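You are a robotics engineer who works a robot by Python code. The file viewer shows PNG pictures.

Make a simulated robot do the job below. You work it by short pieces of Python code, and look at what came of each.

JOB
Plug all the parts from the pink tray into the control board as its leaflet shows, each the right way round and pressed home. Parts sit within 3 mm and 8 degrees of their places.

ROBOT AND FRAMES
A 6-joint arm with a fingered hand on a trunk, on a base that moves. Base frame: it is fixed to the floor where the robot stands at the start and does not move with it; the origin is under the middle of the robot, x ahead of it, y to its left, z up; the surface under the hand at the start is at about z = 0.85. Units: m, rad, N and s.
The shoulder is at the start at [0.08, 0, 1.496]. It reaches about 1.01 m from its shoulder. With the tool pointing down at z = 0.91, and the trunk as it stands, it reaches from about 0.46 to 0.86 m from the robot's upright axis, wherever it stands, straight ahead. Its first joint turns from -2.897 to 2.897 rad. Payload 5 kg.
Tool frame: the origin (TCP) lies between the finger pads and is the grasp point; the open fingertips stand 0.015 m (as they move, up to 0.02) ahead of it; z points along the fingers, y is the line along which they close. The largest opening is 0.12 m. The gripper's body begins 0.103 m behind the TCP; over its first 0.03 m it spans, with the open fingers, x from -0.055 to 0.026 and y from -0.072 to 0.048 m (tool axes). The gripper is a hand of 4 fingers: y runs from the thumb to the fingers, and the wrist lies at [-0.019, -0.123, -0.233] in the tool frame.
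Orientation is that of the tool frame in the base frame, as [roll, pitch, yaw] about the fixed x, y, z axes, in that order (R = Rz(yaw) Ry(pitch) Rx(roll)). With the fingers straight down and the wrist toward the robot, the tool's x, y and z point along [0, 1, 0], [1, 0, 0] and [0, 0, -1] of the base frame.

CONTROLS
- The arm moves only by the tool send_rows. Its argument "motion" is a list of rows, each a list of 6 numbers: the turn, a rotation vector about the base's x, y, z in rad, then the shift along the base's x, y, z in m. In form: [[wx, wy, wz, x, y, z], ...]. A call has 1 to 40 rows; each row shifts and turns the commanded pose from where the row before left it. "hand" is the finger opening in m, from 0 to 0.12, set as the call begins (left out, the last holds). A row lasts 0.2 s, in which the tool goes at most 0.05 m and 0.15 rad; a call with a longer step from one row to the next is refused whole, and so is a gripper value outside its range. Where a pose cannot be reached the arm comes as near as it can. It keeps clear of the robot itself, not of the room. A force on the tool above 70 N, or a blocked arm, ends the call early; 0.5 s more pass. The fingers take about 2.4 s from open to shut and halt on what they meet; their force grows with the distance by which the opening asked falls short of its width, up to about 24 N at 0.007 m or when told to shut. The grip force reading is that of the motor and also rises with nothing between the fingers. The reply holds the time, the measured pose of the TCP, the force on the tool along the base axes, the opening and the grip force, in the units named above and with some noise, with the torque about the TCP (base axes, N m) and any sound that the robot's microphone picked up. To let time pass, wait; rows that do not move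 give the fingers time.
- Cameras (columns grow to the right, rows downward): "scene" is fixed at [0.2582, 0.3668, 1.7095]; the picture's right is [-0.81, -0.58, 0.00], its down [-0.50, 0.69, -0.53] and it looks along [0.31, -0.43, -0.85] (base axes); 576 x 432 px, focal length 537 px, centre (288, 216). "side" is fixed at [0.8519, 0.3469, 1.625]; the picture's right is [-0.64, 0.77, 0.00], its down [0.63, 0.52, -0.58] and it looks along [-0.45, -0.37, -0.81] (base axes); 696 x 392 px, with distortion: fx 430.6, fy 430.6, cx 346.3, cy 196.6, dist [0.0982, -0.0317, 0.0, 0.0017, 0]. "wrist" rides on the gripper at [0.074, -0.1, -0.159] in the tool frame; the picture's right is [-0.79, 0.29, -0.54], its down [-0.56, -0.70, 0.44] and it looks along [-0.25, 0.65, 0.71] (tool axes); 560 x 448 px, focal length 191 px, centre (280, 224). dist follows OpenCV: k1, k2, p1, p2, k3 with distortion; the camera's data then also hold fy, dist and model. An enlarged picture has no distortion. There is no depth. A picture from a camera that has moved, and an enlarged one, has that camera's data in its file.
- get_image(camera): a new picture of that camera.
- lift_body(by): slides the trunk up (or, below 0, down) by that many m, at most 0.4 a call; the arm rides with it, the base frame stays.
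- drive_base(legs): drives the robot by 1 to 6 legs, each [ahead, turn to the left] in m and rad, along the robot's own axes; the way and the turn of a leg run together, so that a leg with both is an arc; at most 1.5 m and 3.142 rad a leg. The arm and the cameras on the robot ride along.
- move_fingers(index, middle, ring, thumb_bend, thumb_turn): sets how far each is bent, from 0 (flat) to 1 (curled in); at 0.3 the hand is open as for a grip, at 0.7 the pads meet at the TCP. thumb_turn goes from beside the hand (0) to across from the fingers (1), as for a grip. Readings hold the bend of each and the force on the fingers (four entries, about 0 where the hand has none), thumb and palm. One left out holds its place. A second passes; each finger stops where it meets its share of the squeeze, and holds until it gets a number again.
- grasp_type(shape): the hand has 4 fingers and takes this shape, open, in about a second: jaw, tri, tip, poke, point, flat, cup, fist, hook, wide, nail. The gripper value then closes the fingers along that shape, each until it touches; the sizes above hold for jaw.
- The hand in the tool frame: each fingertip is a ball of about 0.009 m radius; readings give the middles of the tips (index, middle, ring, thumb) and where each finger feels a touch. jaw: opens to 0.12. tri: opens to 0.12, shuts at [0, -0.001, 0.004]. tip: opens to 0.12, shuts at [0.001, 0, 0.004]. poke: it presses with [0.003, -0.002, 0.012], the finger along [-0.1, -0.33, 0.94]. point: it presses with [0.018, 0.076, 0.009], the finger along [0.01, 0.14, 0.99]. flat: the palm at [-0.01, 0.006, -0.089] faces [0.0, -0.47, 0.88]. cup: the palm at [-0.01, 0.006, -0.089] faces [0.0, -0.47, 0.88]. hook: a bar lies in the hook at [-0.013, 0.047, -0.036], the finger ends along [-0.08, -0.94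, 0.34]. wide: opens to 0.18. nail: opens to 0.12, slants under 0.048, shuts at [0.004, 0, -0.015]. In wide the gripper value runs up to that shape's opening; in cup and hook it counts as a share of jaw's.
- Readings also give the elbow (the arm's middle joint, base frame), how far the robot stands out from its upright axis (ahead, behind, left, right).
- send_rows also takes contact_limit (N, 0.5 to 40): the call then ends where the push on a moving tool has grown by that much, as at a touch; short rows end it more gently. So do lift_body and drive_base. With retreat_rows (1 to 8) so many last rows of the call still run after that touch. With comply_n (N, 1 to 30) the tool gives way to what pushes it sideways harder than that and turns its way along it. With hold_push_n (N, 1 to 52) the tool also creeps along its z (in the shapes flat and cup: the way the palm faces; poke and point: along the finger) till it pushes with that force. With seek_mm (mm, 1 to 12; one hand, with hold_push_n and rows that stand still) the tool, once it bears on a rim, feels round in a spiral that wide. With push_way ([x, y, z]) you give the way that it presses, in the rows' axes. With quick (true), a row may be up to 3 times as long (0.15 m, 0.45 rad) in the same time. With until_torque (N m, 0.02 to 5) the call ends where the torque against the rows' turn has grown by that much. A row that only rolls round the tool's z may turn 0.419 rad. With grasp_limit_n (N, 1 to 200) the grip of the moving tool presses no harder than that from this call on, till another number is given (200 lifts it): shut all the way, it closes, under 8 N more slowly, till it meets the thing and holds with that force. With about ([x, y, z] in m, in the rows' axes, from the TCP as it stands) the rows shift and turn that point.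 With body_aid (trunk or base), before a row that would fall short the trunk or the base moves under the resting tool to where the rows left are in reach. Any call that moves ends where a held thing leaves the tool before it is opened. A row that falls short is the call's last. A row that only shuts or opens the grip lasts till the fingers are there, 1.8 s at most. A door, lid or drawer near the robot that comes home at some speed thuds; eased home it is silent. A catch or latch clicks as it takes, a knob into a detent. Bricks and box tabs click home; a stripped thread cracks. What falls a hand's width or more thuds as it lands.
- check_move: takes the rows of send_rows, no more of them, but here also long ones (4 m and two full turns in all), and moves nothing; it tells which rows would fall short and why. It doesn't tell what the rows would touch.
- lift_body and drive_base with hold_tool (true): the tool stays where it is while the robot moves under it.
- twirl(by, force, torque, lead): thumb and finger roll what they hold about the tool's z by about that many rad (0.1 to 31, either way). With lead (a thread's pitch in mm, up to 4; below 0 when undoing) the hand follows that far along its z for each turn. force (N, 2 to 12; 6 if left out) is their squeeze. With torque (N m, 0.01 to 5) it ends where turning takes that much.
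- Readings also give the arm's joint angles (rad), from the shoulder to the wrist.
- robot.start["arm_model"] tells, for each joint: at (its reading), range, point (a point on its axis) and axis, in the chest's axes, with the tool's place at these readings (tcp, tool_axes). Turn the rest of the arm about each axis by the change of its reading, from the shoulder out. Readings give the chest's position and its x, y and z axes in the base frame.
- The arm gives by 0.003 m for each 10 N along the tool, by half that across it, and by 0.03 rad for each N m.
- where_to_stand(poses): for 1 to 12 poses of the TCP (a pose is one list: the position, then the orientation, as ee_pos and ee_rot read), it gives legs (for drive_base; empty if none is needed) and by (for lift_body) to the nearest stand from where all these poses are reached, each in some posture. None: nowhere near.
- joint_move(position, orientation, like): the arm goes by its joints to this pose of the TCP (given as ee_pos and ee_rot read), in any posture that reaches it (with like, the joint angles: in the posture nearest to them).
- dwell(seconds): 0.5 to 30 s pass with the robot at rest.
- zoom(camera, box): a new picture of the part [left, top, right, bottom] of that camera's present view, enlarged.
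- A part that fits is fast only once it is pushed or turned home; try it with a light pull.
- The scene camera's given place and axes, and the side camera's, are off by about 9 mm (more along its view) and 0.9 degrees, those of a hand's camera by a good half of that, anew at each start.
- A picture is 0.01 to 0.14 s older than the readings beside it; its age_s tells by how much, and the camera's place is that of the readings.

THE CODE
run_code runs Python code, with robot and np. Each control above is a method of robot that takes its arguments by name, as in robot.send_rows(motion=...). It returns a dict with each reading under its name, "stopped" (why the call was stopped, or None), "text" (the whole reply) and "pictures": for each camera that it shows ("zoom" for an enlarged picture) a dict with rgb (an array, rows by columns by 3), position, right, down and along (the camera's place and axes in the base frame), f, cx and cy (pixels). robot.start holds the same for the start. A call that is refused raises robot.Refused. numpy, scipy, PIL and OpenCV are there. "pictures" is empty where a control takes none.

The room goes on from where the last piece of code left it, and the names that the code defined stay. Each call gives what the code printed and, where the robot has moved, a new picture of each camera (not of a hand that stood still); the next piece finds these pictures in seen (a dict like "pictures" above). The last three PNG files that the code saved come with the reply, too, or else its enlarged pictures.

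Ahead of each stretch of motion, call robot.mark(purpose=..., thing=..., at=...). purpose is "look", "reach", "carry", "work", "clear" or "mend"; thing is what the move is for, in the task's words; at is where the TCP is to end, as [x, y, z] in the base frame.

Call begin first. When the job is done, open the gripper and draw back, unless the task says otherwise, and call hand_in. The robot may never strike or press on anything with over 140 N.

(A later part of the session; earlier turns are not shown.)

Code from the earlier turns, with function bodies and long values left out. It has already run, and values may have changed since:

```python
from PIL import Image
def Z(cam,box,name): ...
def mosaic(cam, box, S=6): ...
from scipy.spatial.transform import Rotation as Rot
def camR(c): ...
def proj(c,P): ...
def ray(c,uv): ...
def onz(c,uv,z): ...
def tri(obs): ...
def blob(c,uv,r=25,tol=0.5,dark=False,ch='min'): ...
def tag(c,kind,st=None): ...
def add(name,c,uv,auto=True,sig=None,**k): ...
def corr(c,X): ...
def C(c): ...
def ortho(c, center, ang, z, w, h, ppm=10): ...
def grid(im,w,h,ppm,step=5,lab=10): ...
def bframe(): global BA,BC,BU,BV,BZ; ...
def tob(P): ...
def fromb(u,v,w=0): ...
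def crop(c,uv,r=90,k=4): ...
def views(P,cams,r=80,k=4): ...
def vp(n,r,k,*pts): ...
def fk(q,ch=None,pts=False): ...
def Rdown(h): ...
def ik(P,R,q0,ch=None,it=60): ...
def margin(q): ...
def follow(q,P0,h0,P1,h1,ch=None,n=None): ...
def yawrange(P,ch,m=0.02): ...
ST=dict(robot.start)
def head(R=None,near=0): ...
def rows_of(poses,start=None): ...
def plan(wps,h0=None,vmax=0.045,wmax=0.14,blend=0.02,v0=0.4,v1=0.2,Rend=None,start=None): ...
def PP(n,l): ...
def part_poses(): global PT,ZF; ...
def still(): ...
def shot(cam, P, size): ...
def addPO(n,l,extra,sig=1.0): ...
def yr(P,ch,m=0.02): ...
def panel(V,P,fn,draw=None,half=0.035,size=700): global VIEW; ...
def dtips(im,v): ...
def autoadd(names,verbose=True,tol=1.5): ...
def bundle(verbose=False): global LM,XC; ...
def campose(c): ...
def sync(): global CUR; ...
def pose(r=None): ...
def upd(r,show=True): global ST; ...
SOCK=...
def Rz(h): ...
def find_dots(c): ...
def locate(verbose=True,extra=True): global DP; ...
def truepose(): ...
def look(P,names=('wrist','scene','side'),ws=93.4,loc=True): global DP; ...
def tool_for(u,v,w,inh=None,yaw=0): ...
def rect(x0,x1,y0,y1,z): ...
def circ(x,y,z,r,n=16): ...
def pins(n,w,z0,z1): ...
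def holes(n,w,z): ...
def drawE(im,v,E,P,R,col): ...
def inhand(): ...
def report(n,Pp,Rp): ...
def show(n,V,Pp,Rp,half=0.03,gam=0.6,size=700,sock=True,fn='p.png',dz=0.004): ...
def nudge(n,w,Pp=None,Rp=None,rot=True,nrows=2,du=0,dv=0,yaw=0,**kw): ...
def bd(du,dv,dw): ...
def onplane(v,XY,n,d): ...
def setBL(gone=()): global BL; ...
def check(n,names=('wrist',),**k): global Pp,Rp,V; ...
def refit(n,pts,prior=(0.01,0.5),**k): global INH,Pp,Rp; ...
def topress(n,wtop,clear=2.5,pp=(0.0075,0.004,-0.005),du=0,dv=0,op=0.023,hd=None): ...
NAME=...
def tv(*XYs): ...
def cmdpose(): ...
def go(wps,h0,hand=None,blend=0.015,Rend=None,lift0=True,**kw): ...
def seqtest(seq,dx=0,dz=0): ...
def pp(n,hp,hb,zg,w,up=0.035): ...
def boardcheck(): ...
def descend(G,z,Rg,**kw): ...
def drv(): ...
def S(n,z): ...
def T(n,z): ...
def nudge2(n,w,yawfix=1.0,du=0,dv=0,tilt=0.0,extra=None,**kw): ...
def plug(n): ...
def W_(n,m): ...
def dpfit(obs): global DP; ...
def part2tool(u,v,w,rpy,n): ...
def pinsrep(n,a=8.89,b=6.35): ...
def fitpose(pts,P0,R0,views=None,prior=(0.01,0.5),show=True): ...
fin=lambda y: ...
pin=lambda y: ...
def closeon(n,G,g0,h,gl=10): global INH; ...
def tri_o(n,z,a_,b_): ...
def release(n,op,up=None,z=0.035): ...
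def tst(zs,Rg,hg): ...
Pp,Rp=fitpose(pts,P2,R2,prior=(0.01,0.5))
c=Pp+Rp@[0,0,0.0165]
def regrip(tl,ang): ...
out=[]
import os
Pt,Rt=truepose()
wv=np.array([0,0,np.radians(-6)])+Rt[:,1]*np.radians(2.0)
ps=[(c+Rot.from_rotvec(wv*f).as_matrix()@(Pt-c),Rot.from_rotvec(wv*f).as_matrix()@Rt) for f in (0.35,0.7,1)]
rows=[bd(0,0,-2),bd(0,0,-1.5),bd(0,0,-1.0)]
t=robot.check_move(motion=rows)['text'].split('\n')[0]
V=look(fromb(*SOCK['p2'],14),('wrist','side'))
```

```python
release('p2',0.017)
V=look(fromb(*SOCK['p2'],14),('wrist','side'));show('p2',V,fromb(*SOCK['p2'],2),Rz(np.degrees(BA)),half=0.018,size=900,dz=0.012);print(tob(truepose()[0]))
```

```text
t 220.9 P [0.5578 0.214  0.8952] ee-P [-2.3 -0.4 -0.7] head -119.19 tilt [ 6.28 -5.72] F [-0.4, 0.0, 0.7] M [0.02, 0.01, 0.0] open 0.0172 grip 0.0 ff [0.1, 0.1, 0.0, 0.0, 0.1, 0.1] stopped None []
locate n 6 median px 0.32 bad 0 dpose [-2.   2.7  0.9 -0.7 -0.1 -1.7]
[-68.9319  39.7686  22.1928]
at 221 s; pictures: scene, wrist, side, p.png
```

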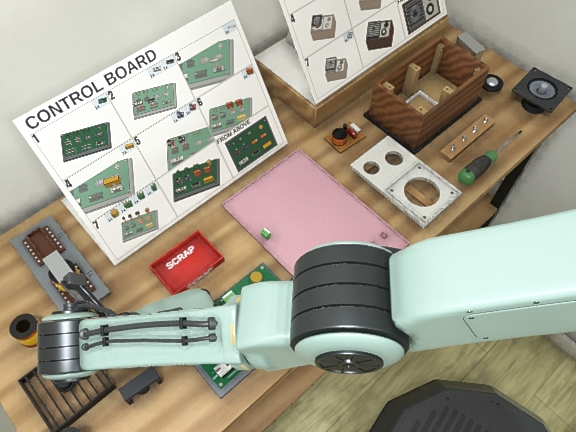

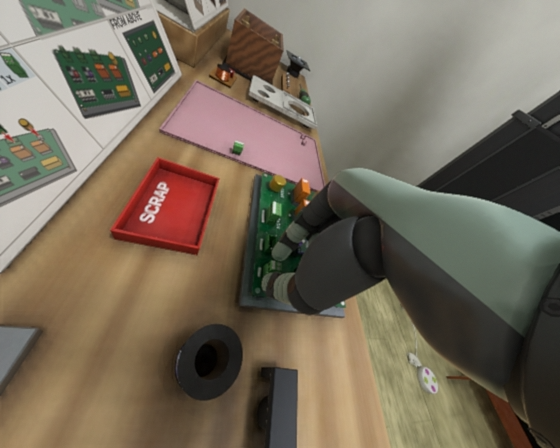

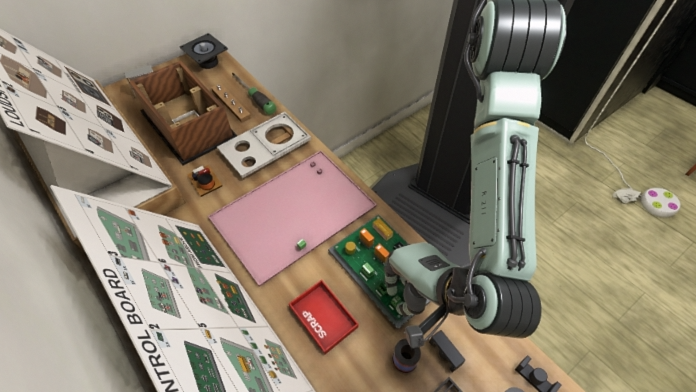

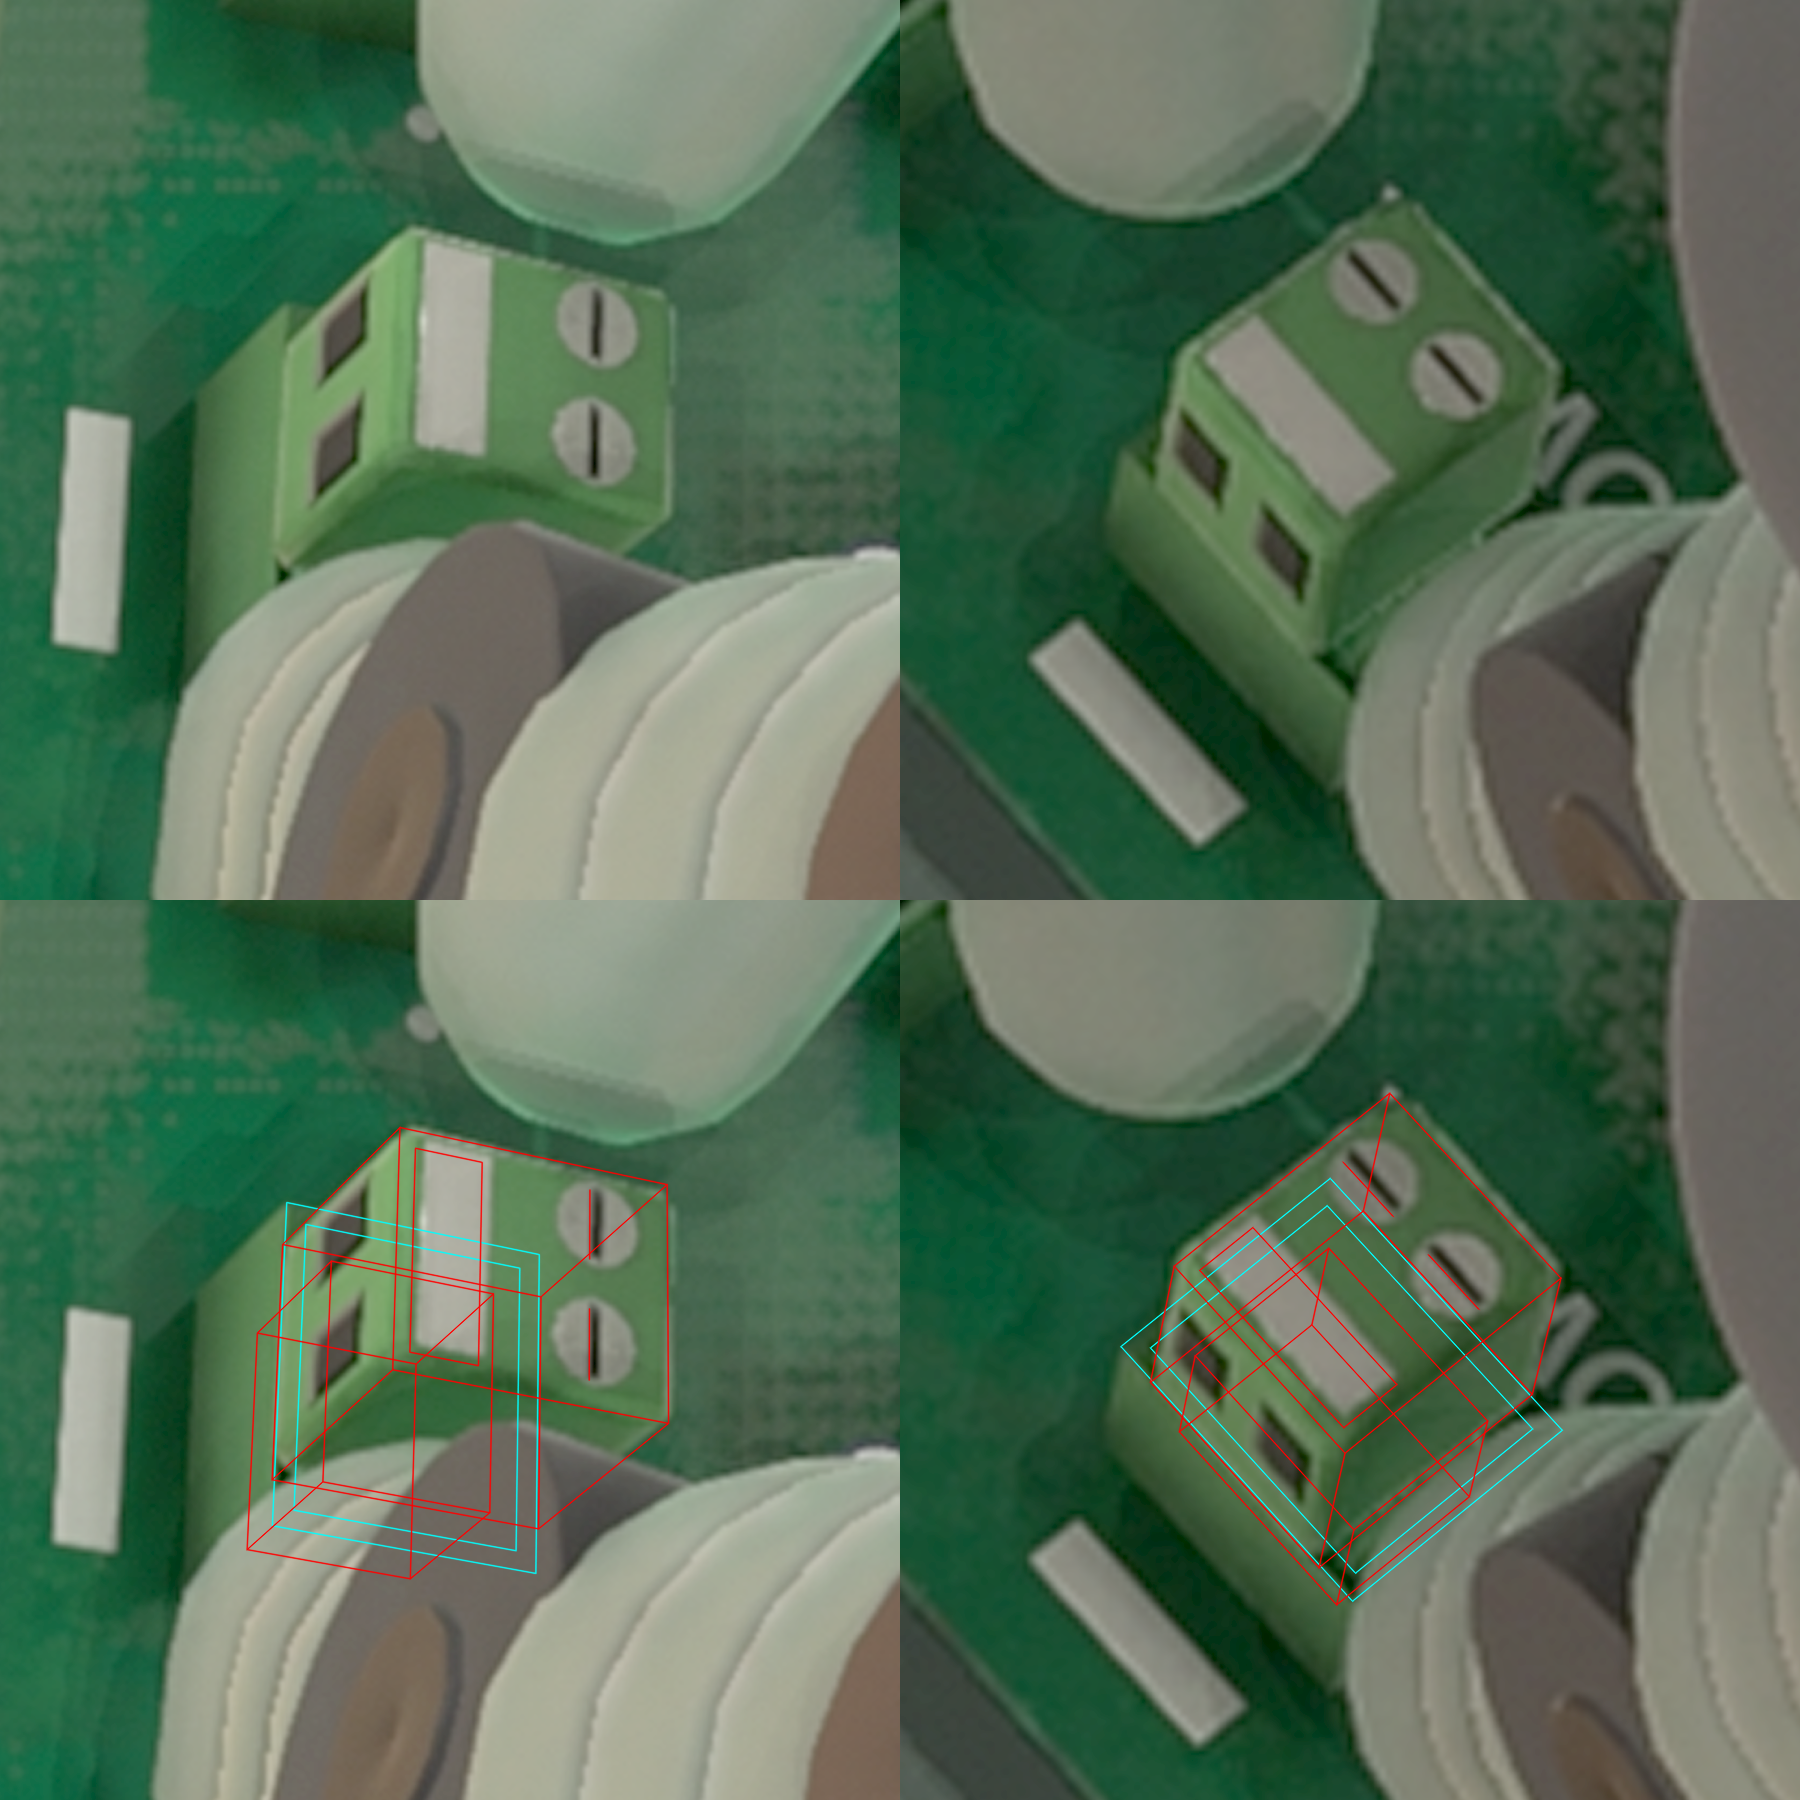

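```python
n='p3';hh=PT[n][1]+90-5;g0=np.r_[PT[n][0][:2],ZF]
Rg=Rdown(hh)@Rot.from_euler('x',-4.5,degrees=True).as_matrix()
G=g0+[0,0,0.0165]-Rg@[0.0012,-0.0006,0.004]
st=cmdpose();Pt=st[0]
wps=[(np.r_[Pt[:2]+[0.001,0],0.924],-116),(np.r_[G[:2]+[0,0.01],0.928],hh),(G+[0,0,0.026],hh)]
ps=plan(wps,h0=-119,blend=0.014,start=st,Rend=Rg)
for p,r in ps: print(p.round(4),tob(p).round(0),round(head(r,near=-110),1),np.degrees(r[:2,2]).round(1))
ps2=ps+[(G,Rg),(G+[0,0,0.055],Rg)]
print(robot.check_move(motion=rows_of(ps2,st))['text'].split('\n')[0][:300])
```

```text
[0.5577 0.2139 0.9097] [-69.  40.  38.] -117.5 [ 5.8 -5.6]
[0.5601 0.1926 0.9244] [-49.  47.  53.] -114.5 [ 5.1 -5.1]
[0.5638 0.1521 0.9252] [-10.  59.  54.] -111.7 [ 4.  -4.7]
[0.5675 0.1117 0.926 ] [29. 70. 55.] -108.8 [ 2.9 -4.5]
[0.5712 0.0712 0.9267] [68. 82. 55.] -105.9 [ 1.8 -4.3]
[0.5747 0.0327 0.9275] [105.  93.  56.] -103.2 [ 0.8 -4.3]
[0.5771 0.0054 0.9235] [131. 101.  52.] -101.4 [-0.  -4.3]
[ 0.5773 -0.0028  0.9074] [139. 103.  36.] -101.2 [-0.6 -4.4]
[ 0.5773 -0.0055  0.8997] [142. 103.  28.] -101.2 [-0.9 -4.4]
every row is in reach
at 221 s; pictures: scene, wrist, side
```

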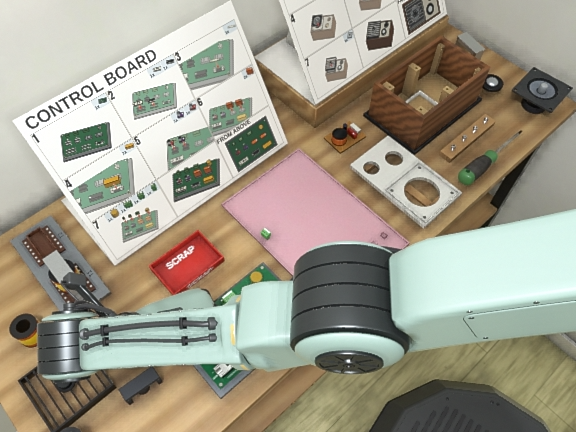

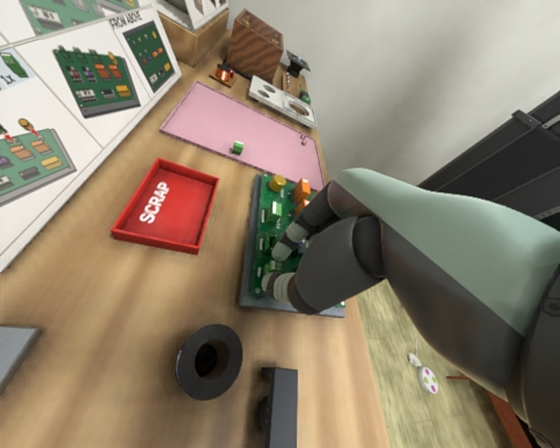

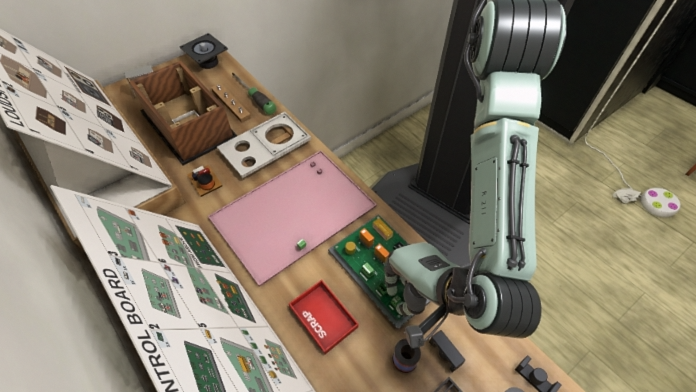

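```python
ps=[(np.r_[Pt[:2],0.905],ps[0][1]),(np.r_[Pt[:2]+[0.0005,-0.001],0.919],ps[0][1])]+[(p+[0,0,0.002 if i<5 else 0],r) for i,(p,r) in enumerate(ps[1:])]
rows=rows_of(ps,st);t=robot.check_move(motion=rows)['text'].split('\n')[0];print(t)
assert 'every row' in t
robot.mark(purpose='reach',thing=NAME[n],at=G.tolist())
upd(robot.send_rows(motion=rows,hand=0.025));DP=np.zeros(6)
V=look(g0+[0,0,0.012]);Pp,Rp=g0,Rz(PT[n][1]);show(n,V,Pp,Rp,half=0.025,size=660,sock=False,dz=0.012)
```

```text
would fall short: row 5 (row 5: joint 5 at its end (1 is at the shoulder); short by 0.043 m and 0.052 rad; another posture of the arm reaches the last pose; with body_aid the robot looks for a place from which the rows are in reach)
Traceback (most recent call last):
  File "code193", line 3, in <module>
    assert 'every row' in t
           ^^^^^^^^^^^^^^^^
AssertionError
at 221 s; pictures: scene, wrist, side
```

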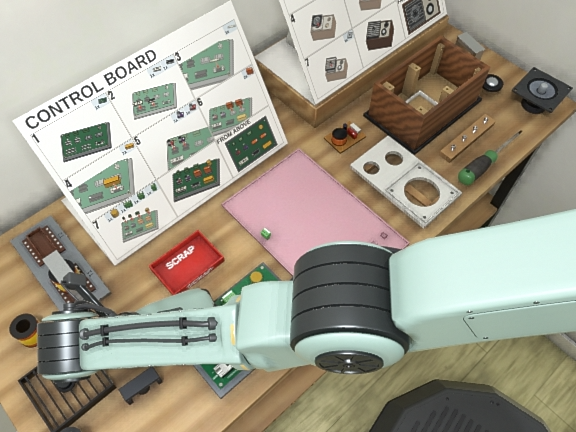

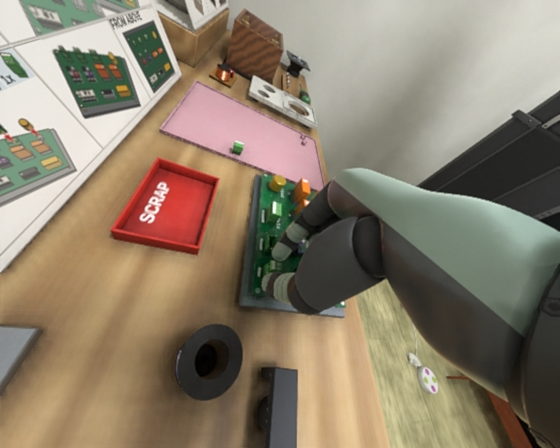

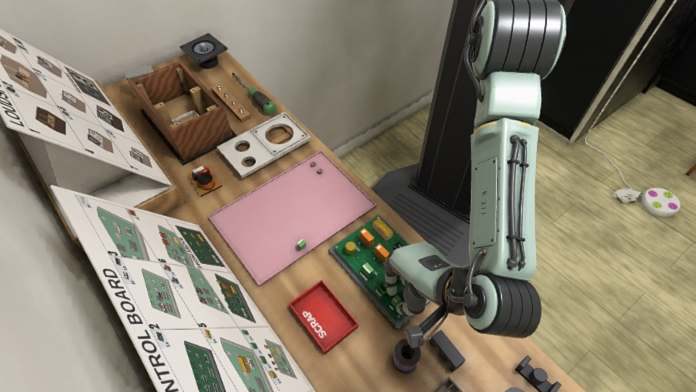

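```python
def mk(zc):
    wps=[(np.r_[Pt[:2]+[0.001,0],zc],-116),(np.r_[G[:2]+[0,0.01],zc+0.001],hh),(G+[0,0,0.026],hh)]
    ps=plan(wps,h0=-119,blend=0.012,start=st,Rend=Rg)
    return [(np.r_[Pt[:2],0.904],ps[0][1]),(np.r_[Pt[:2]+[0.0005,-0.001],0.917],ps[0][1])]+ps[1:]
for zc in (0.924,0.922,0.920):
    print(zc,robot.check_move(motion=rows_of(mk(zc),st))['text'].split('\n')[0][:100])
rows=rows_of(mk(0.920),st);t=robot.check_move(motion=rows)['text'].split('\n')[0]
assert 'every row' in t
robot.mark(purpose='reach',thing=NAME[n],at=G.tolist())
upd(robot.send_rows(motion=rows,hand=0.025));DP=np.zeros(6)
V=look(g0+[0,0,0.012]);Pp,Rp=g0,Rz(PT[n][1]);show(n,V,Pp,Rp,half=0.025,size=660,sock=False,dz=0.012)
```

```text
0.924 every row is in reach
0.922 every row is in reach
0.92 every row is in reach
t 223.4 P [ 0.5772 -0.0034  0.9008] ee-P [-1.6 -1.5 -0.7] head -101.54 tilt [-0.58 -4.26] F [-0.4, -0.3, -0.9] M [0.0, -0.02, 0.01] open 0.0247 grip 0.0 ff [0.1, 0.0, 0.0, 0.0, 0.0, 0.0] stopped None []
locate n 5 median px 0.04 bad 0 dpose [-0.3  1.2  1.5  0.3 -1.2  0.1]
at 223 s; pictures: scene, wrist, side, p.png
```

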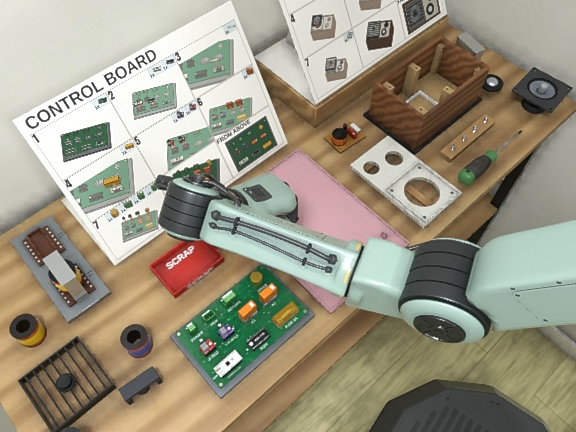

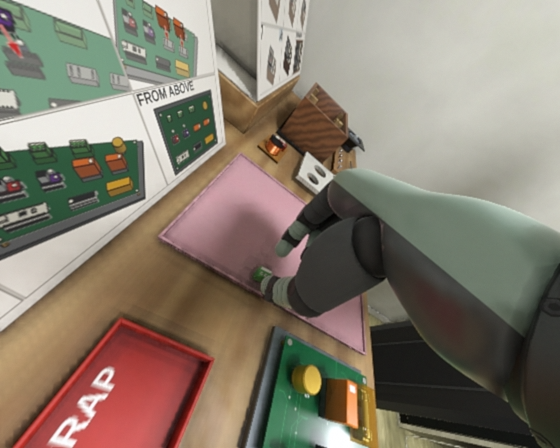

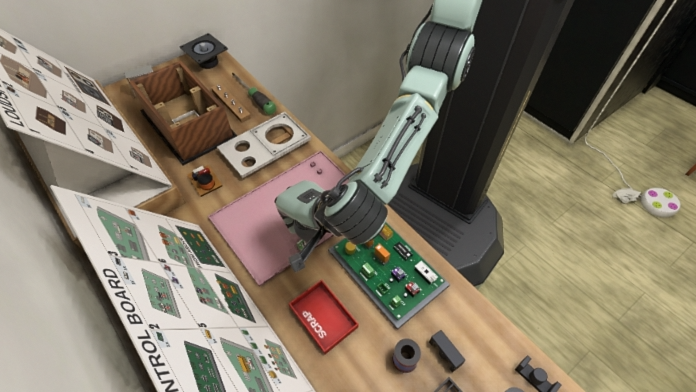

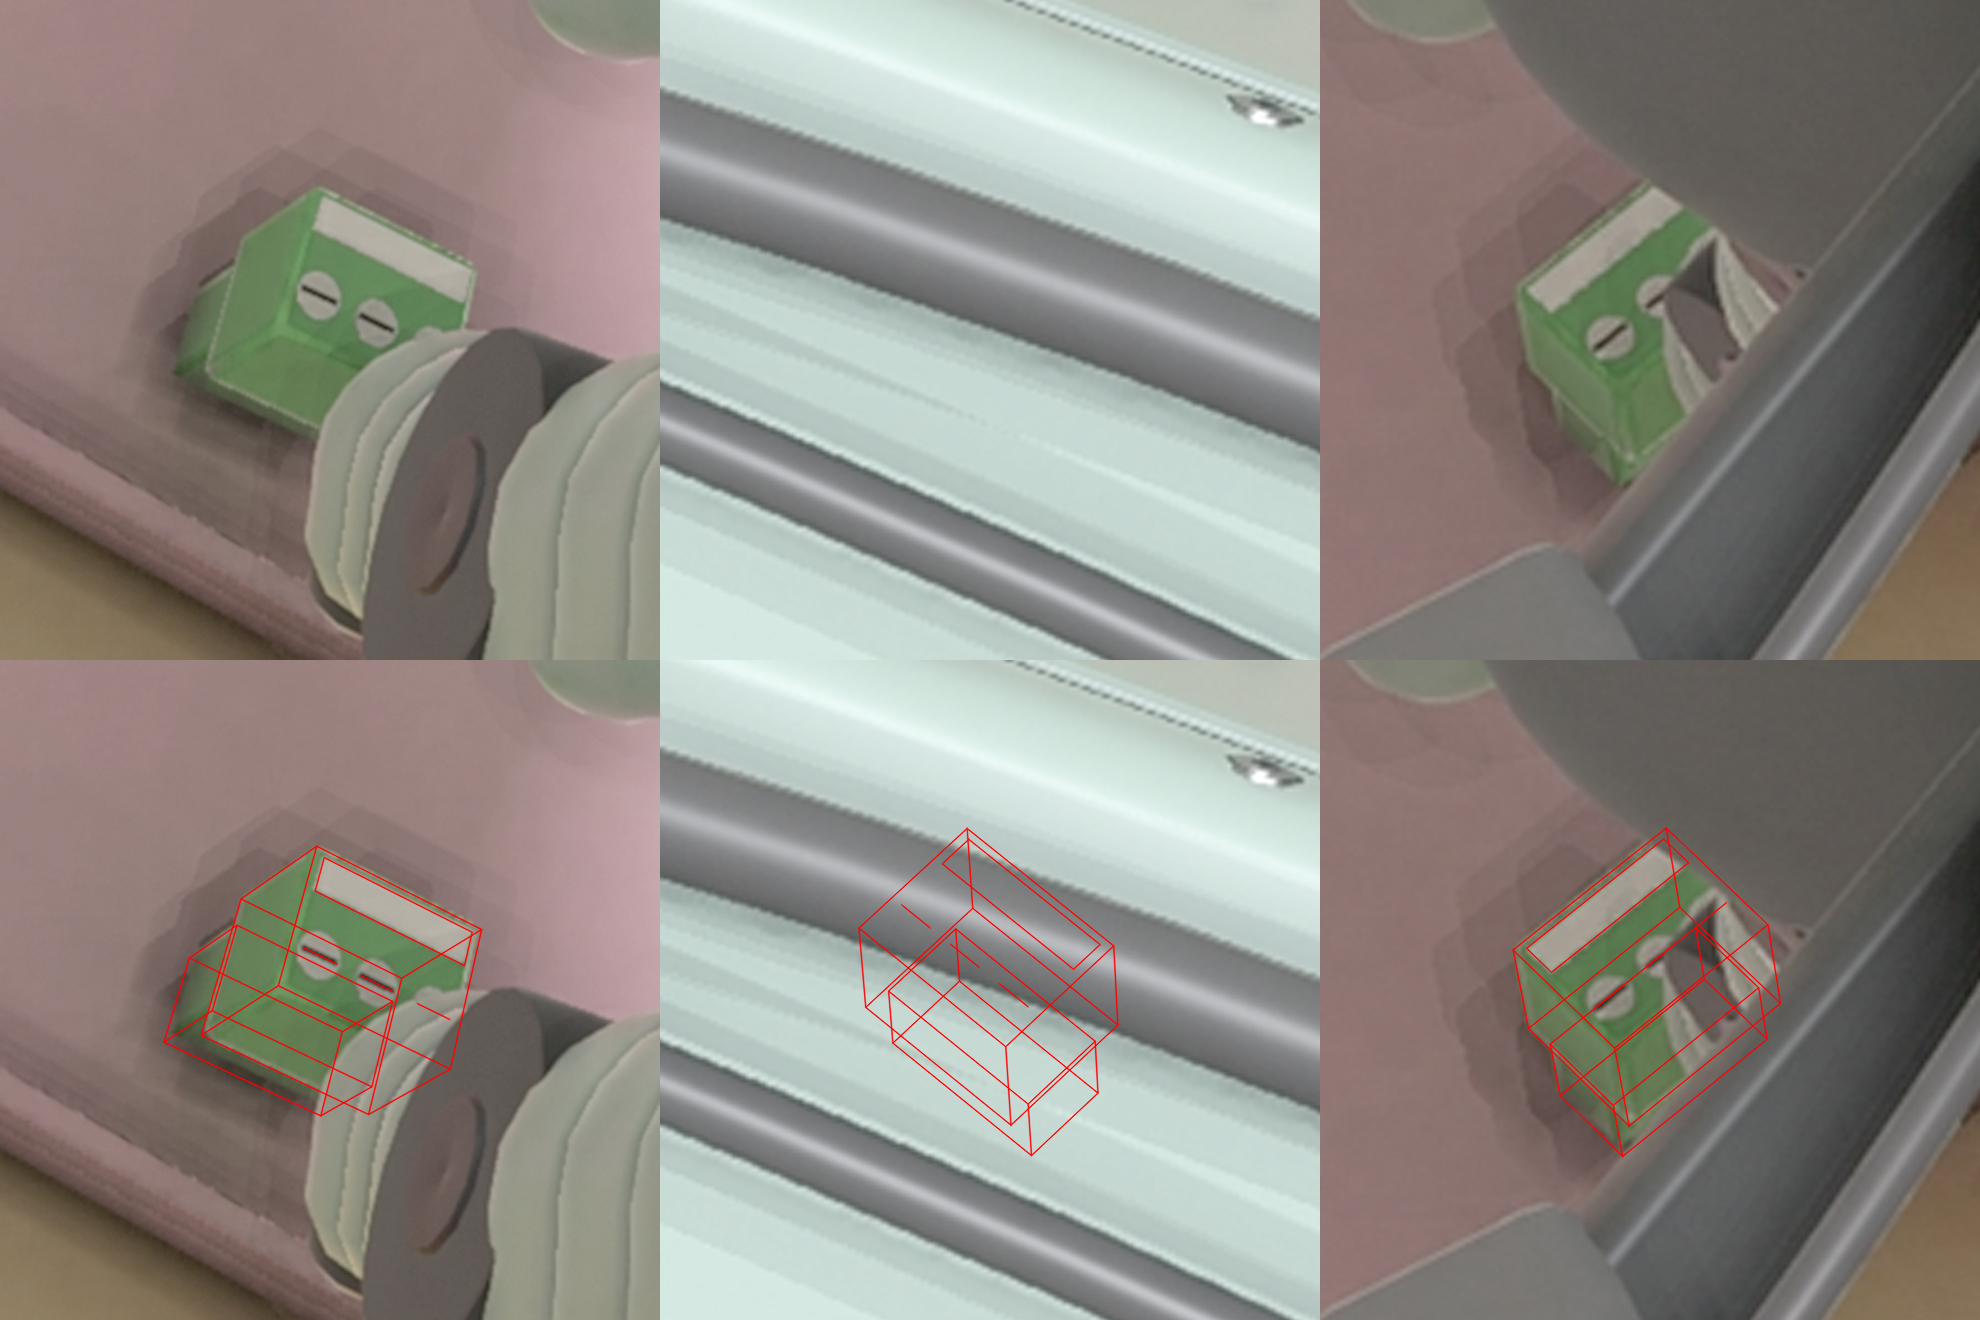

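```python
c0=tag(dict(robot.get_image(camera='wrist')['pictures']['wrist']),'wrist',ST);c0['ee']=pose();c0['dpose']=DP.copy()
pc=onz(C(c0),np.array([160,236.]),0.856);print(pc)
Vc=look(pc,('wrist','side'),loc=False)
def d(im,v):
    for zz,col in ((0.853,(255,0,0)),(0.858,(0,255,0))):
        drawE(im,v,[((-1,0,0),(1,0,0)),((0,-1,0),(0,1,0))],np.r_[pc[:2],zz],np.eye(3),col)
a=panel(Vc,pc,None,d,0.02,900);Image.fromarray(a).save('p.png')
```

```text
[ 0.6908 -0.0128  0.856 ]
at 223 s; pictures: p.png
```

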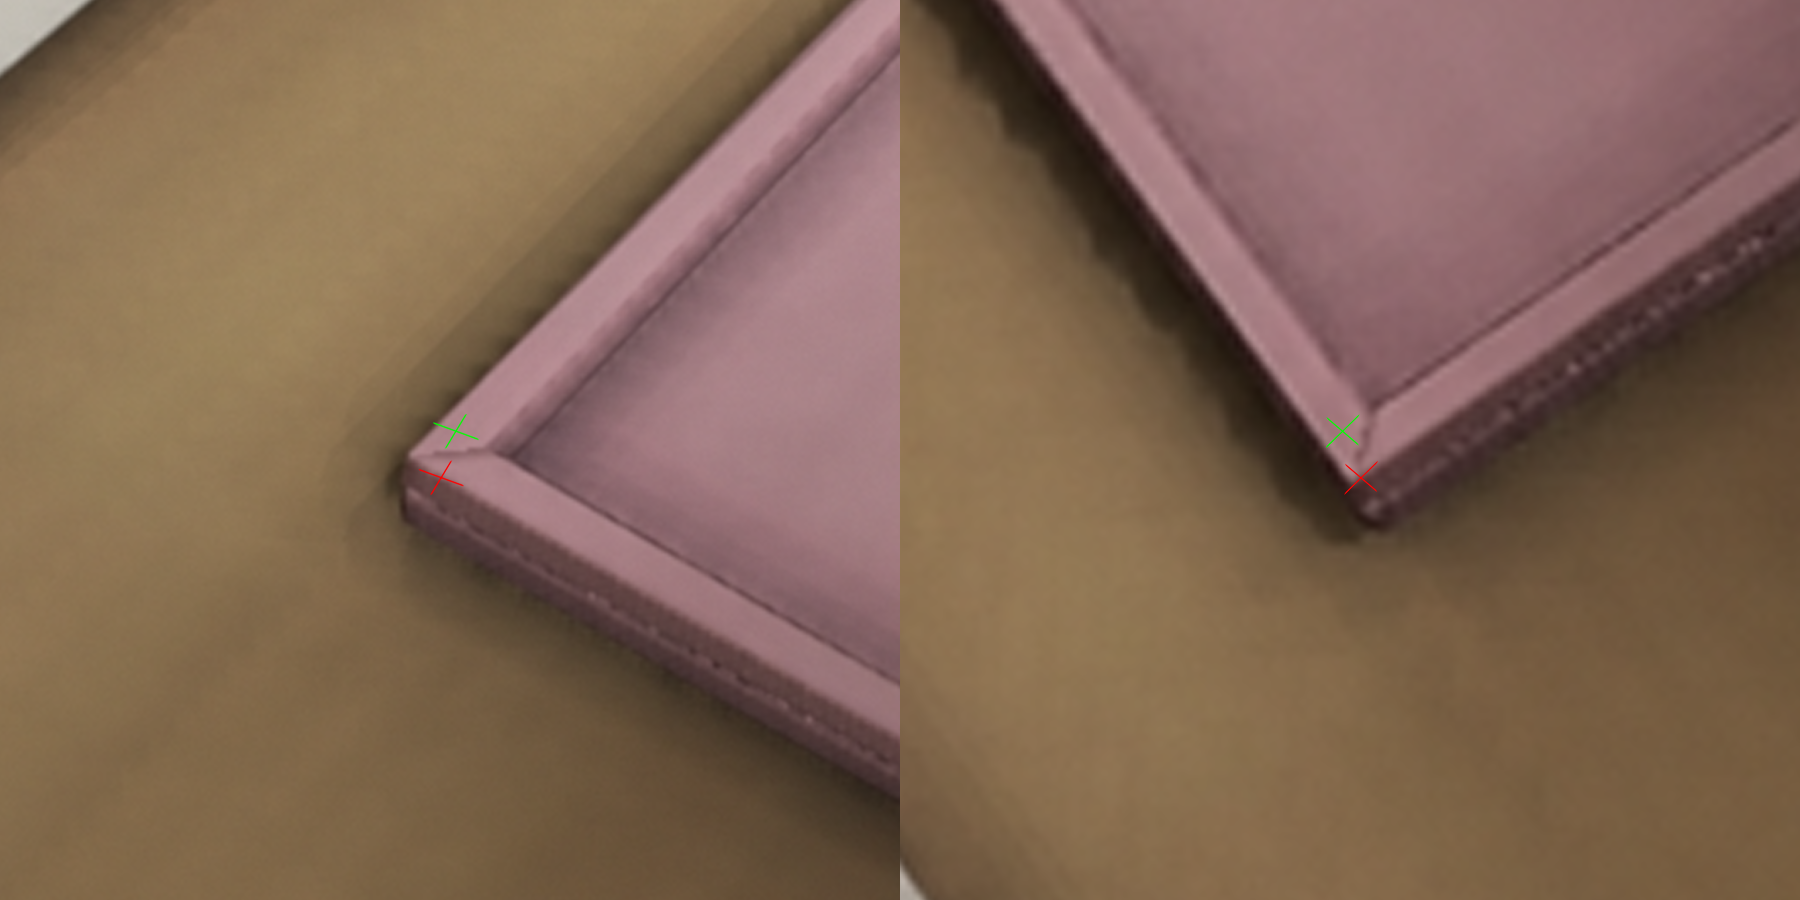

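```python
G=g0+[0,0,0.0172]-Rg@[0.0012,-0.0008,0.004]
descend(G,G[2],Rg,contact_limit=4,hand=0.021)
V=look(g0+[0,0,0.012],('wrist','side'));Pt,Rt=truepose();print((G-Pt)*1000, Rt.T@(g0+[0,0,0.0172]-Pt)*1000, ST['fingertips']);show(n,V,Pp,Rp,half=0.025,size=900,sock=False,dz=0.012)
```

```text
t 224.9 P [ 0.5778 -0.005   0.8721] ee-P [-2.1 -1.   2. ] head -101.00 tilt [-0.98 -4.66] F [-0.6, -0.4, -0.1] M [0.0, 0.01, -0.02] open 0.0198 grip 0.0 ff [0.0, 0.0, 0.0, 0.1, 0.0, 0.0] stopped None []
locate n 6 median px 0.12 bad 0 dpose [ 1.   1.9  0.4 -0.2 -0.4  1.5]
[-0.345  -0.3363  0.7723] [ 0.9384 -0.3532  3.2569] [[0.0006, 0.0193, 0.0048], [-0.0112, -0.0044, -0.055], [-0.0335, -0.0073, -0.0658], [0.0003, -0.0223, 0.0036]]
at 225 s; pictures: scene, wrist, side, p.png
```

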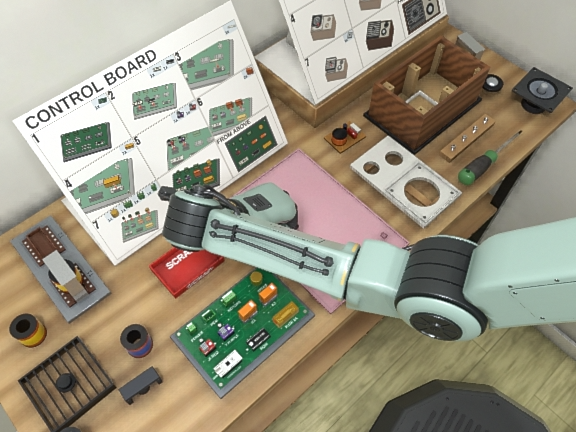

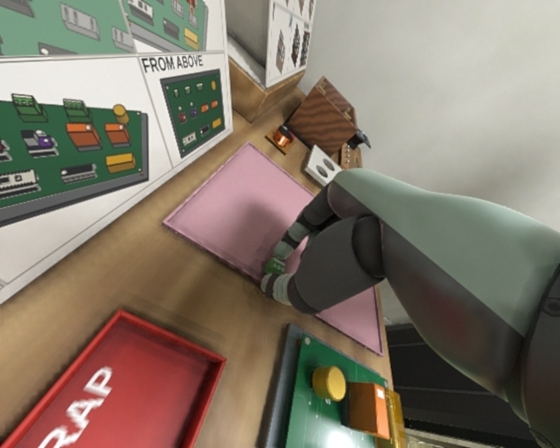

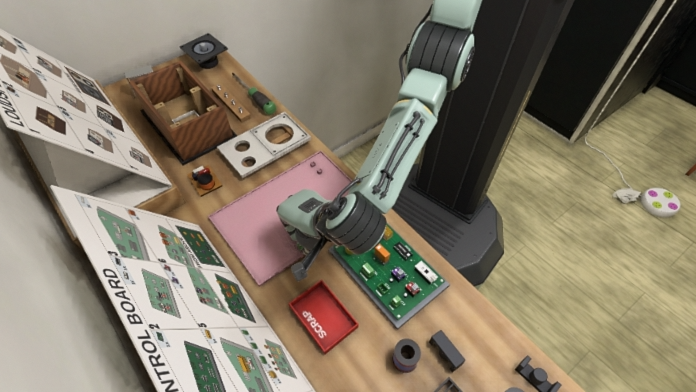

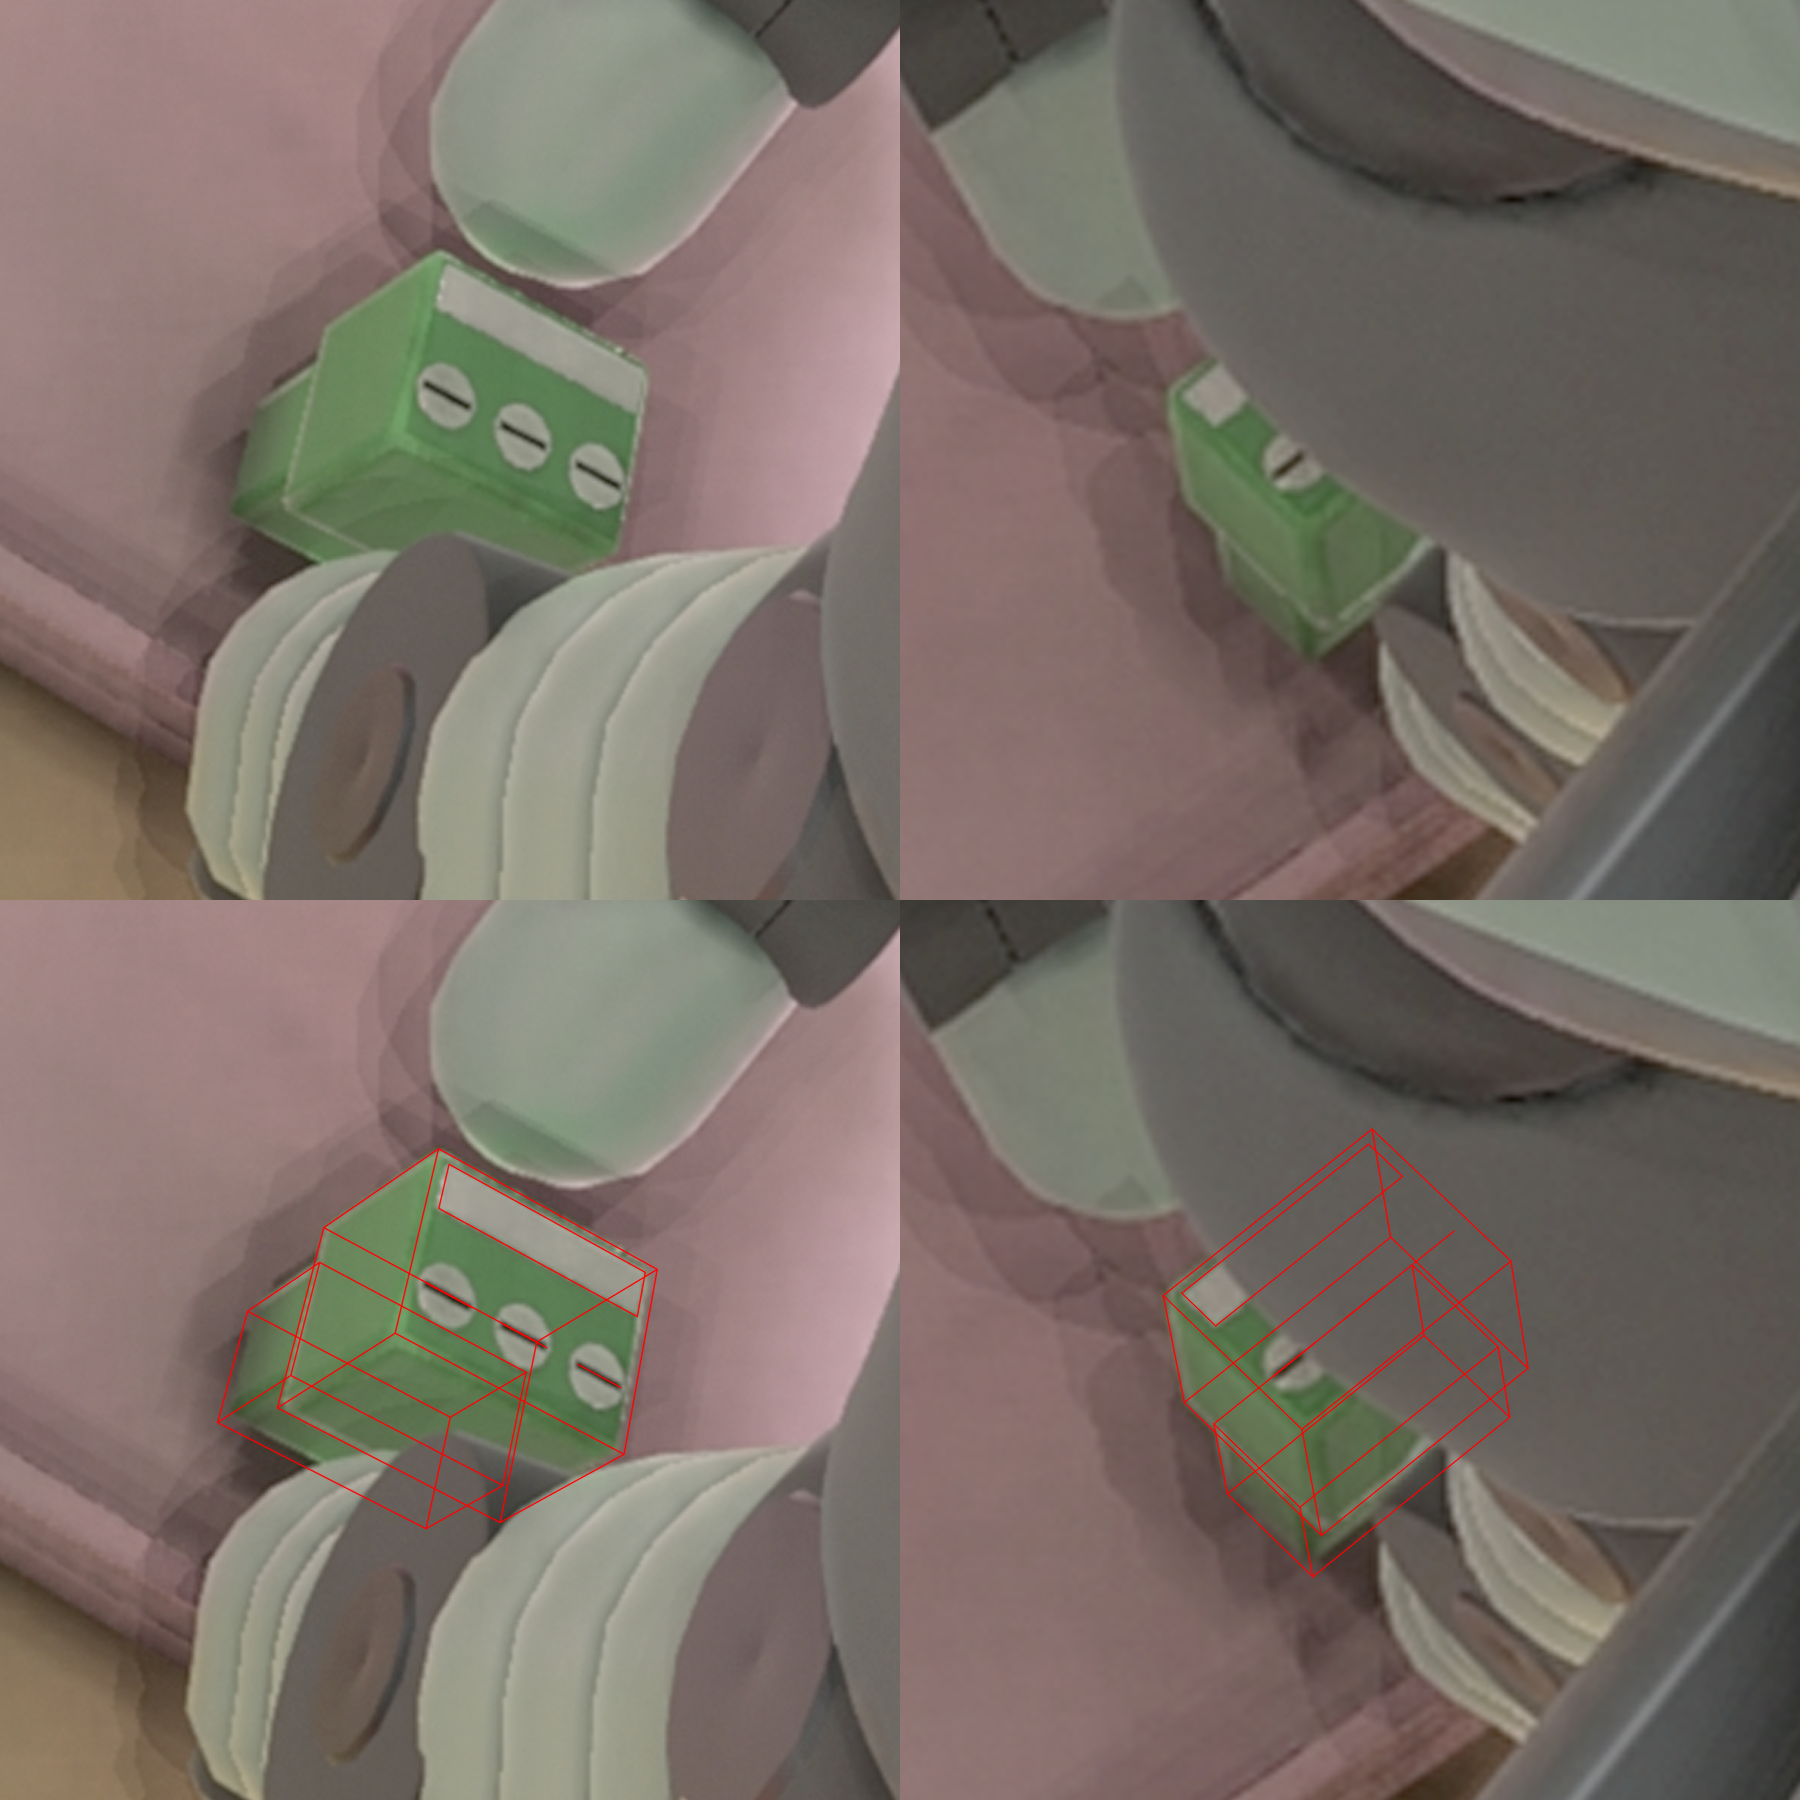

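```python
closeon(n,truepose()[0],g0,PT[n][1],8)
check(n,('wrist','side'),half=0.02,sock=False,dz=0.012)
```

```text
t 226.8 P [ 0.5779 -0.0049  0.8723] ee-P [-2.2 -1.   1.9] head -100.97 tilt [-0.96 -4.63] F [-1.1, -0.4, -0.1] M [0.0, -0.05, -0.03] open 0.0108 grip 8.1 ff [6.2, 0.0, 0.0, 0.0, 6.2, 0.1] stopped None ['mean force: [0.12, -0.02, 0.1]', 'touch: [[0.0004, 0.0072, 0.0039], -, -, [0.0009, -0.0057, 0.0037]]']
[[0.0021, 0.0134, 0.0057], [-0.011, -0.0035, -0.0681], [-0.0336, -0.0061, -0.0762], [-0.0002, -0.0141, 0.0031]]
locate n 6 median px 0.12 bad 0 dpose [ 1.   1.6  0.4 -0.2 -0.3  1.5]
[ 0.8708 -1.6519 20.5202]
locate n 6 median px 0.12 bad 0 dpose [ 1.   1.6  0.4 -0.2 -0.3  1.5]
p3 du,dv,w (mm) [176.7   60.69 -18.13] roll,pitch,yaw [ -0.   -0.  -84.6]
at 227 s; pictures: scene, wrist, side, p.png
```

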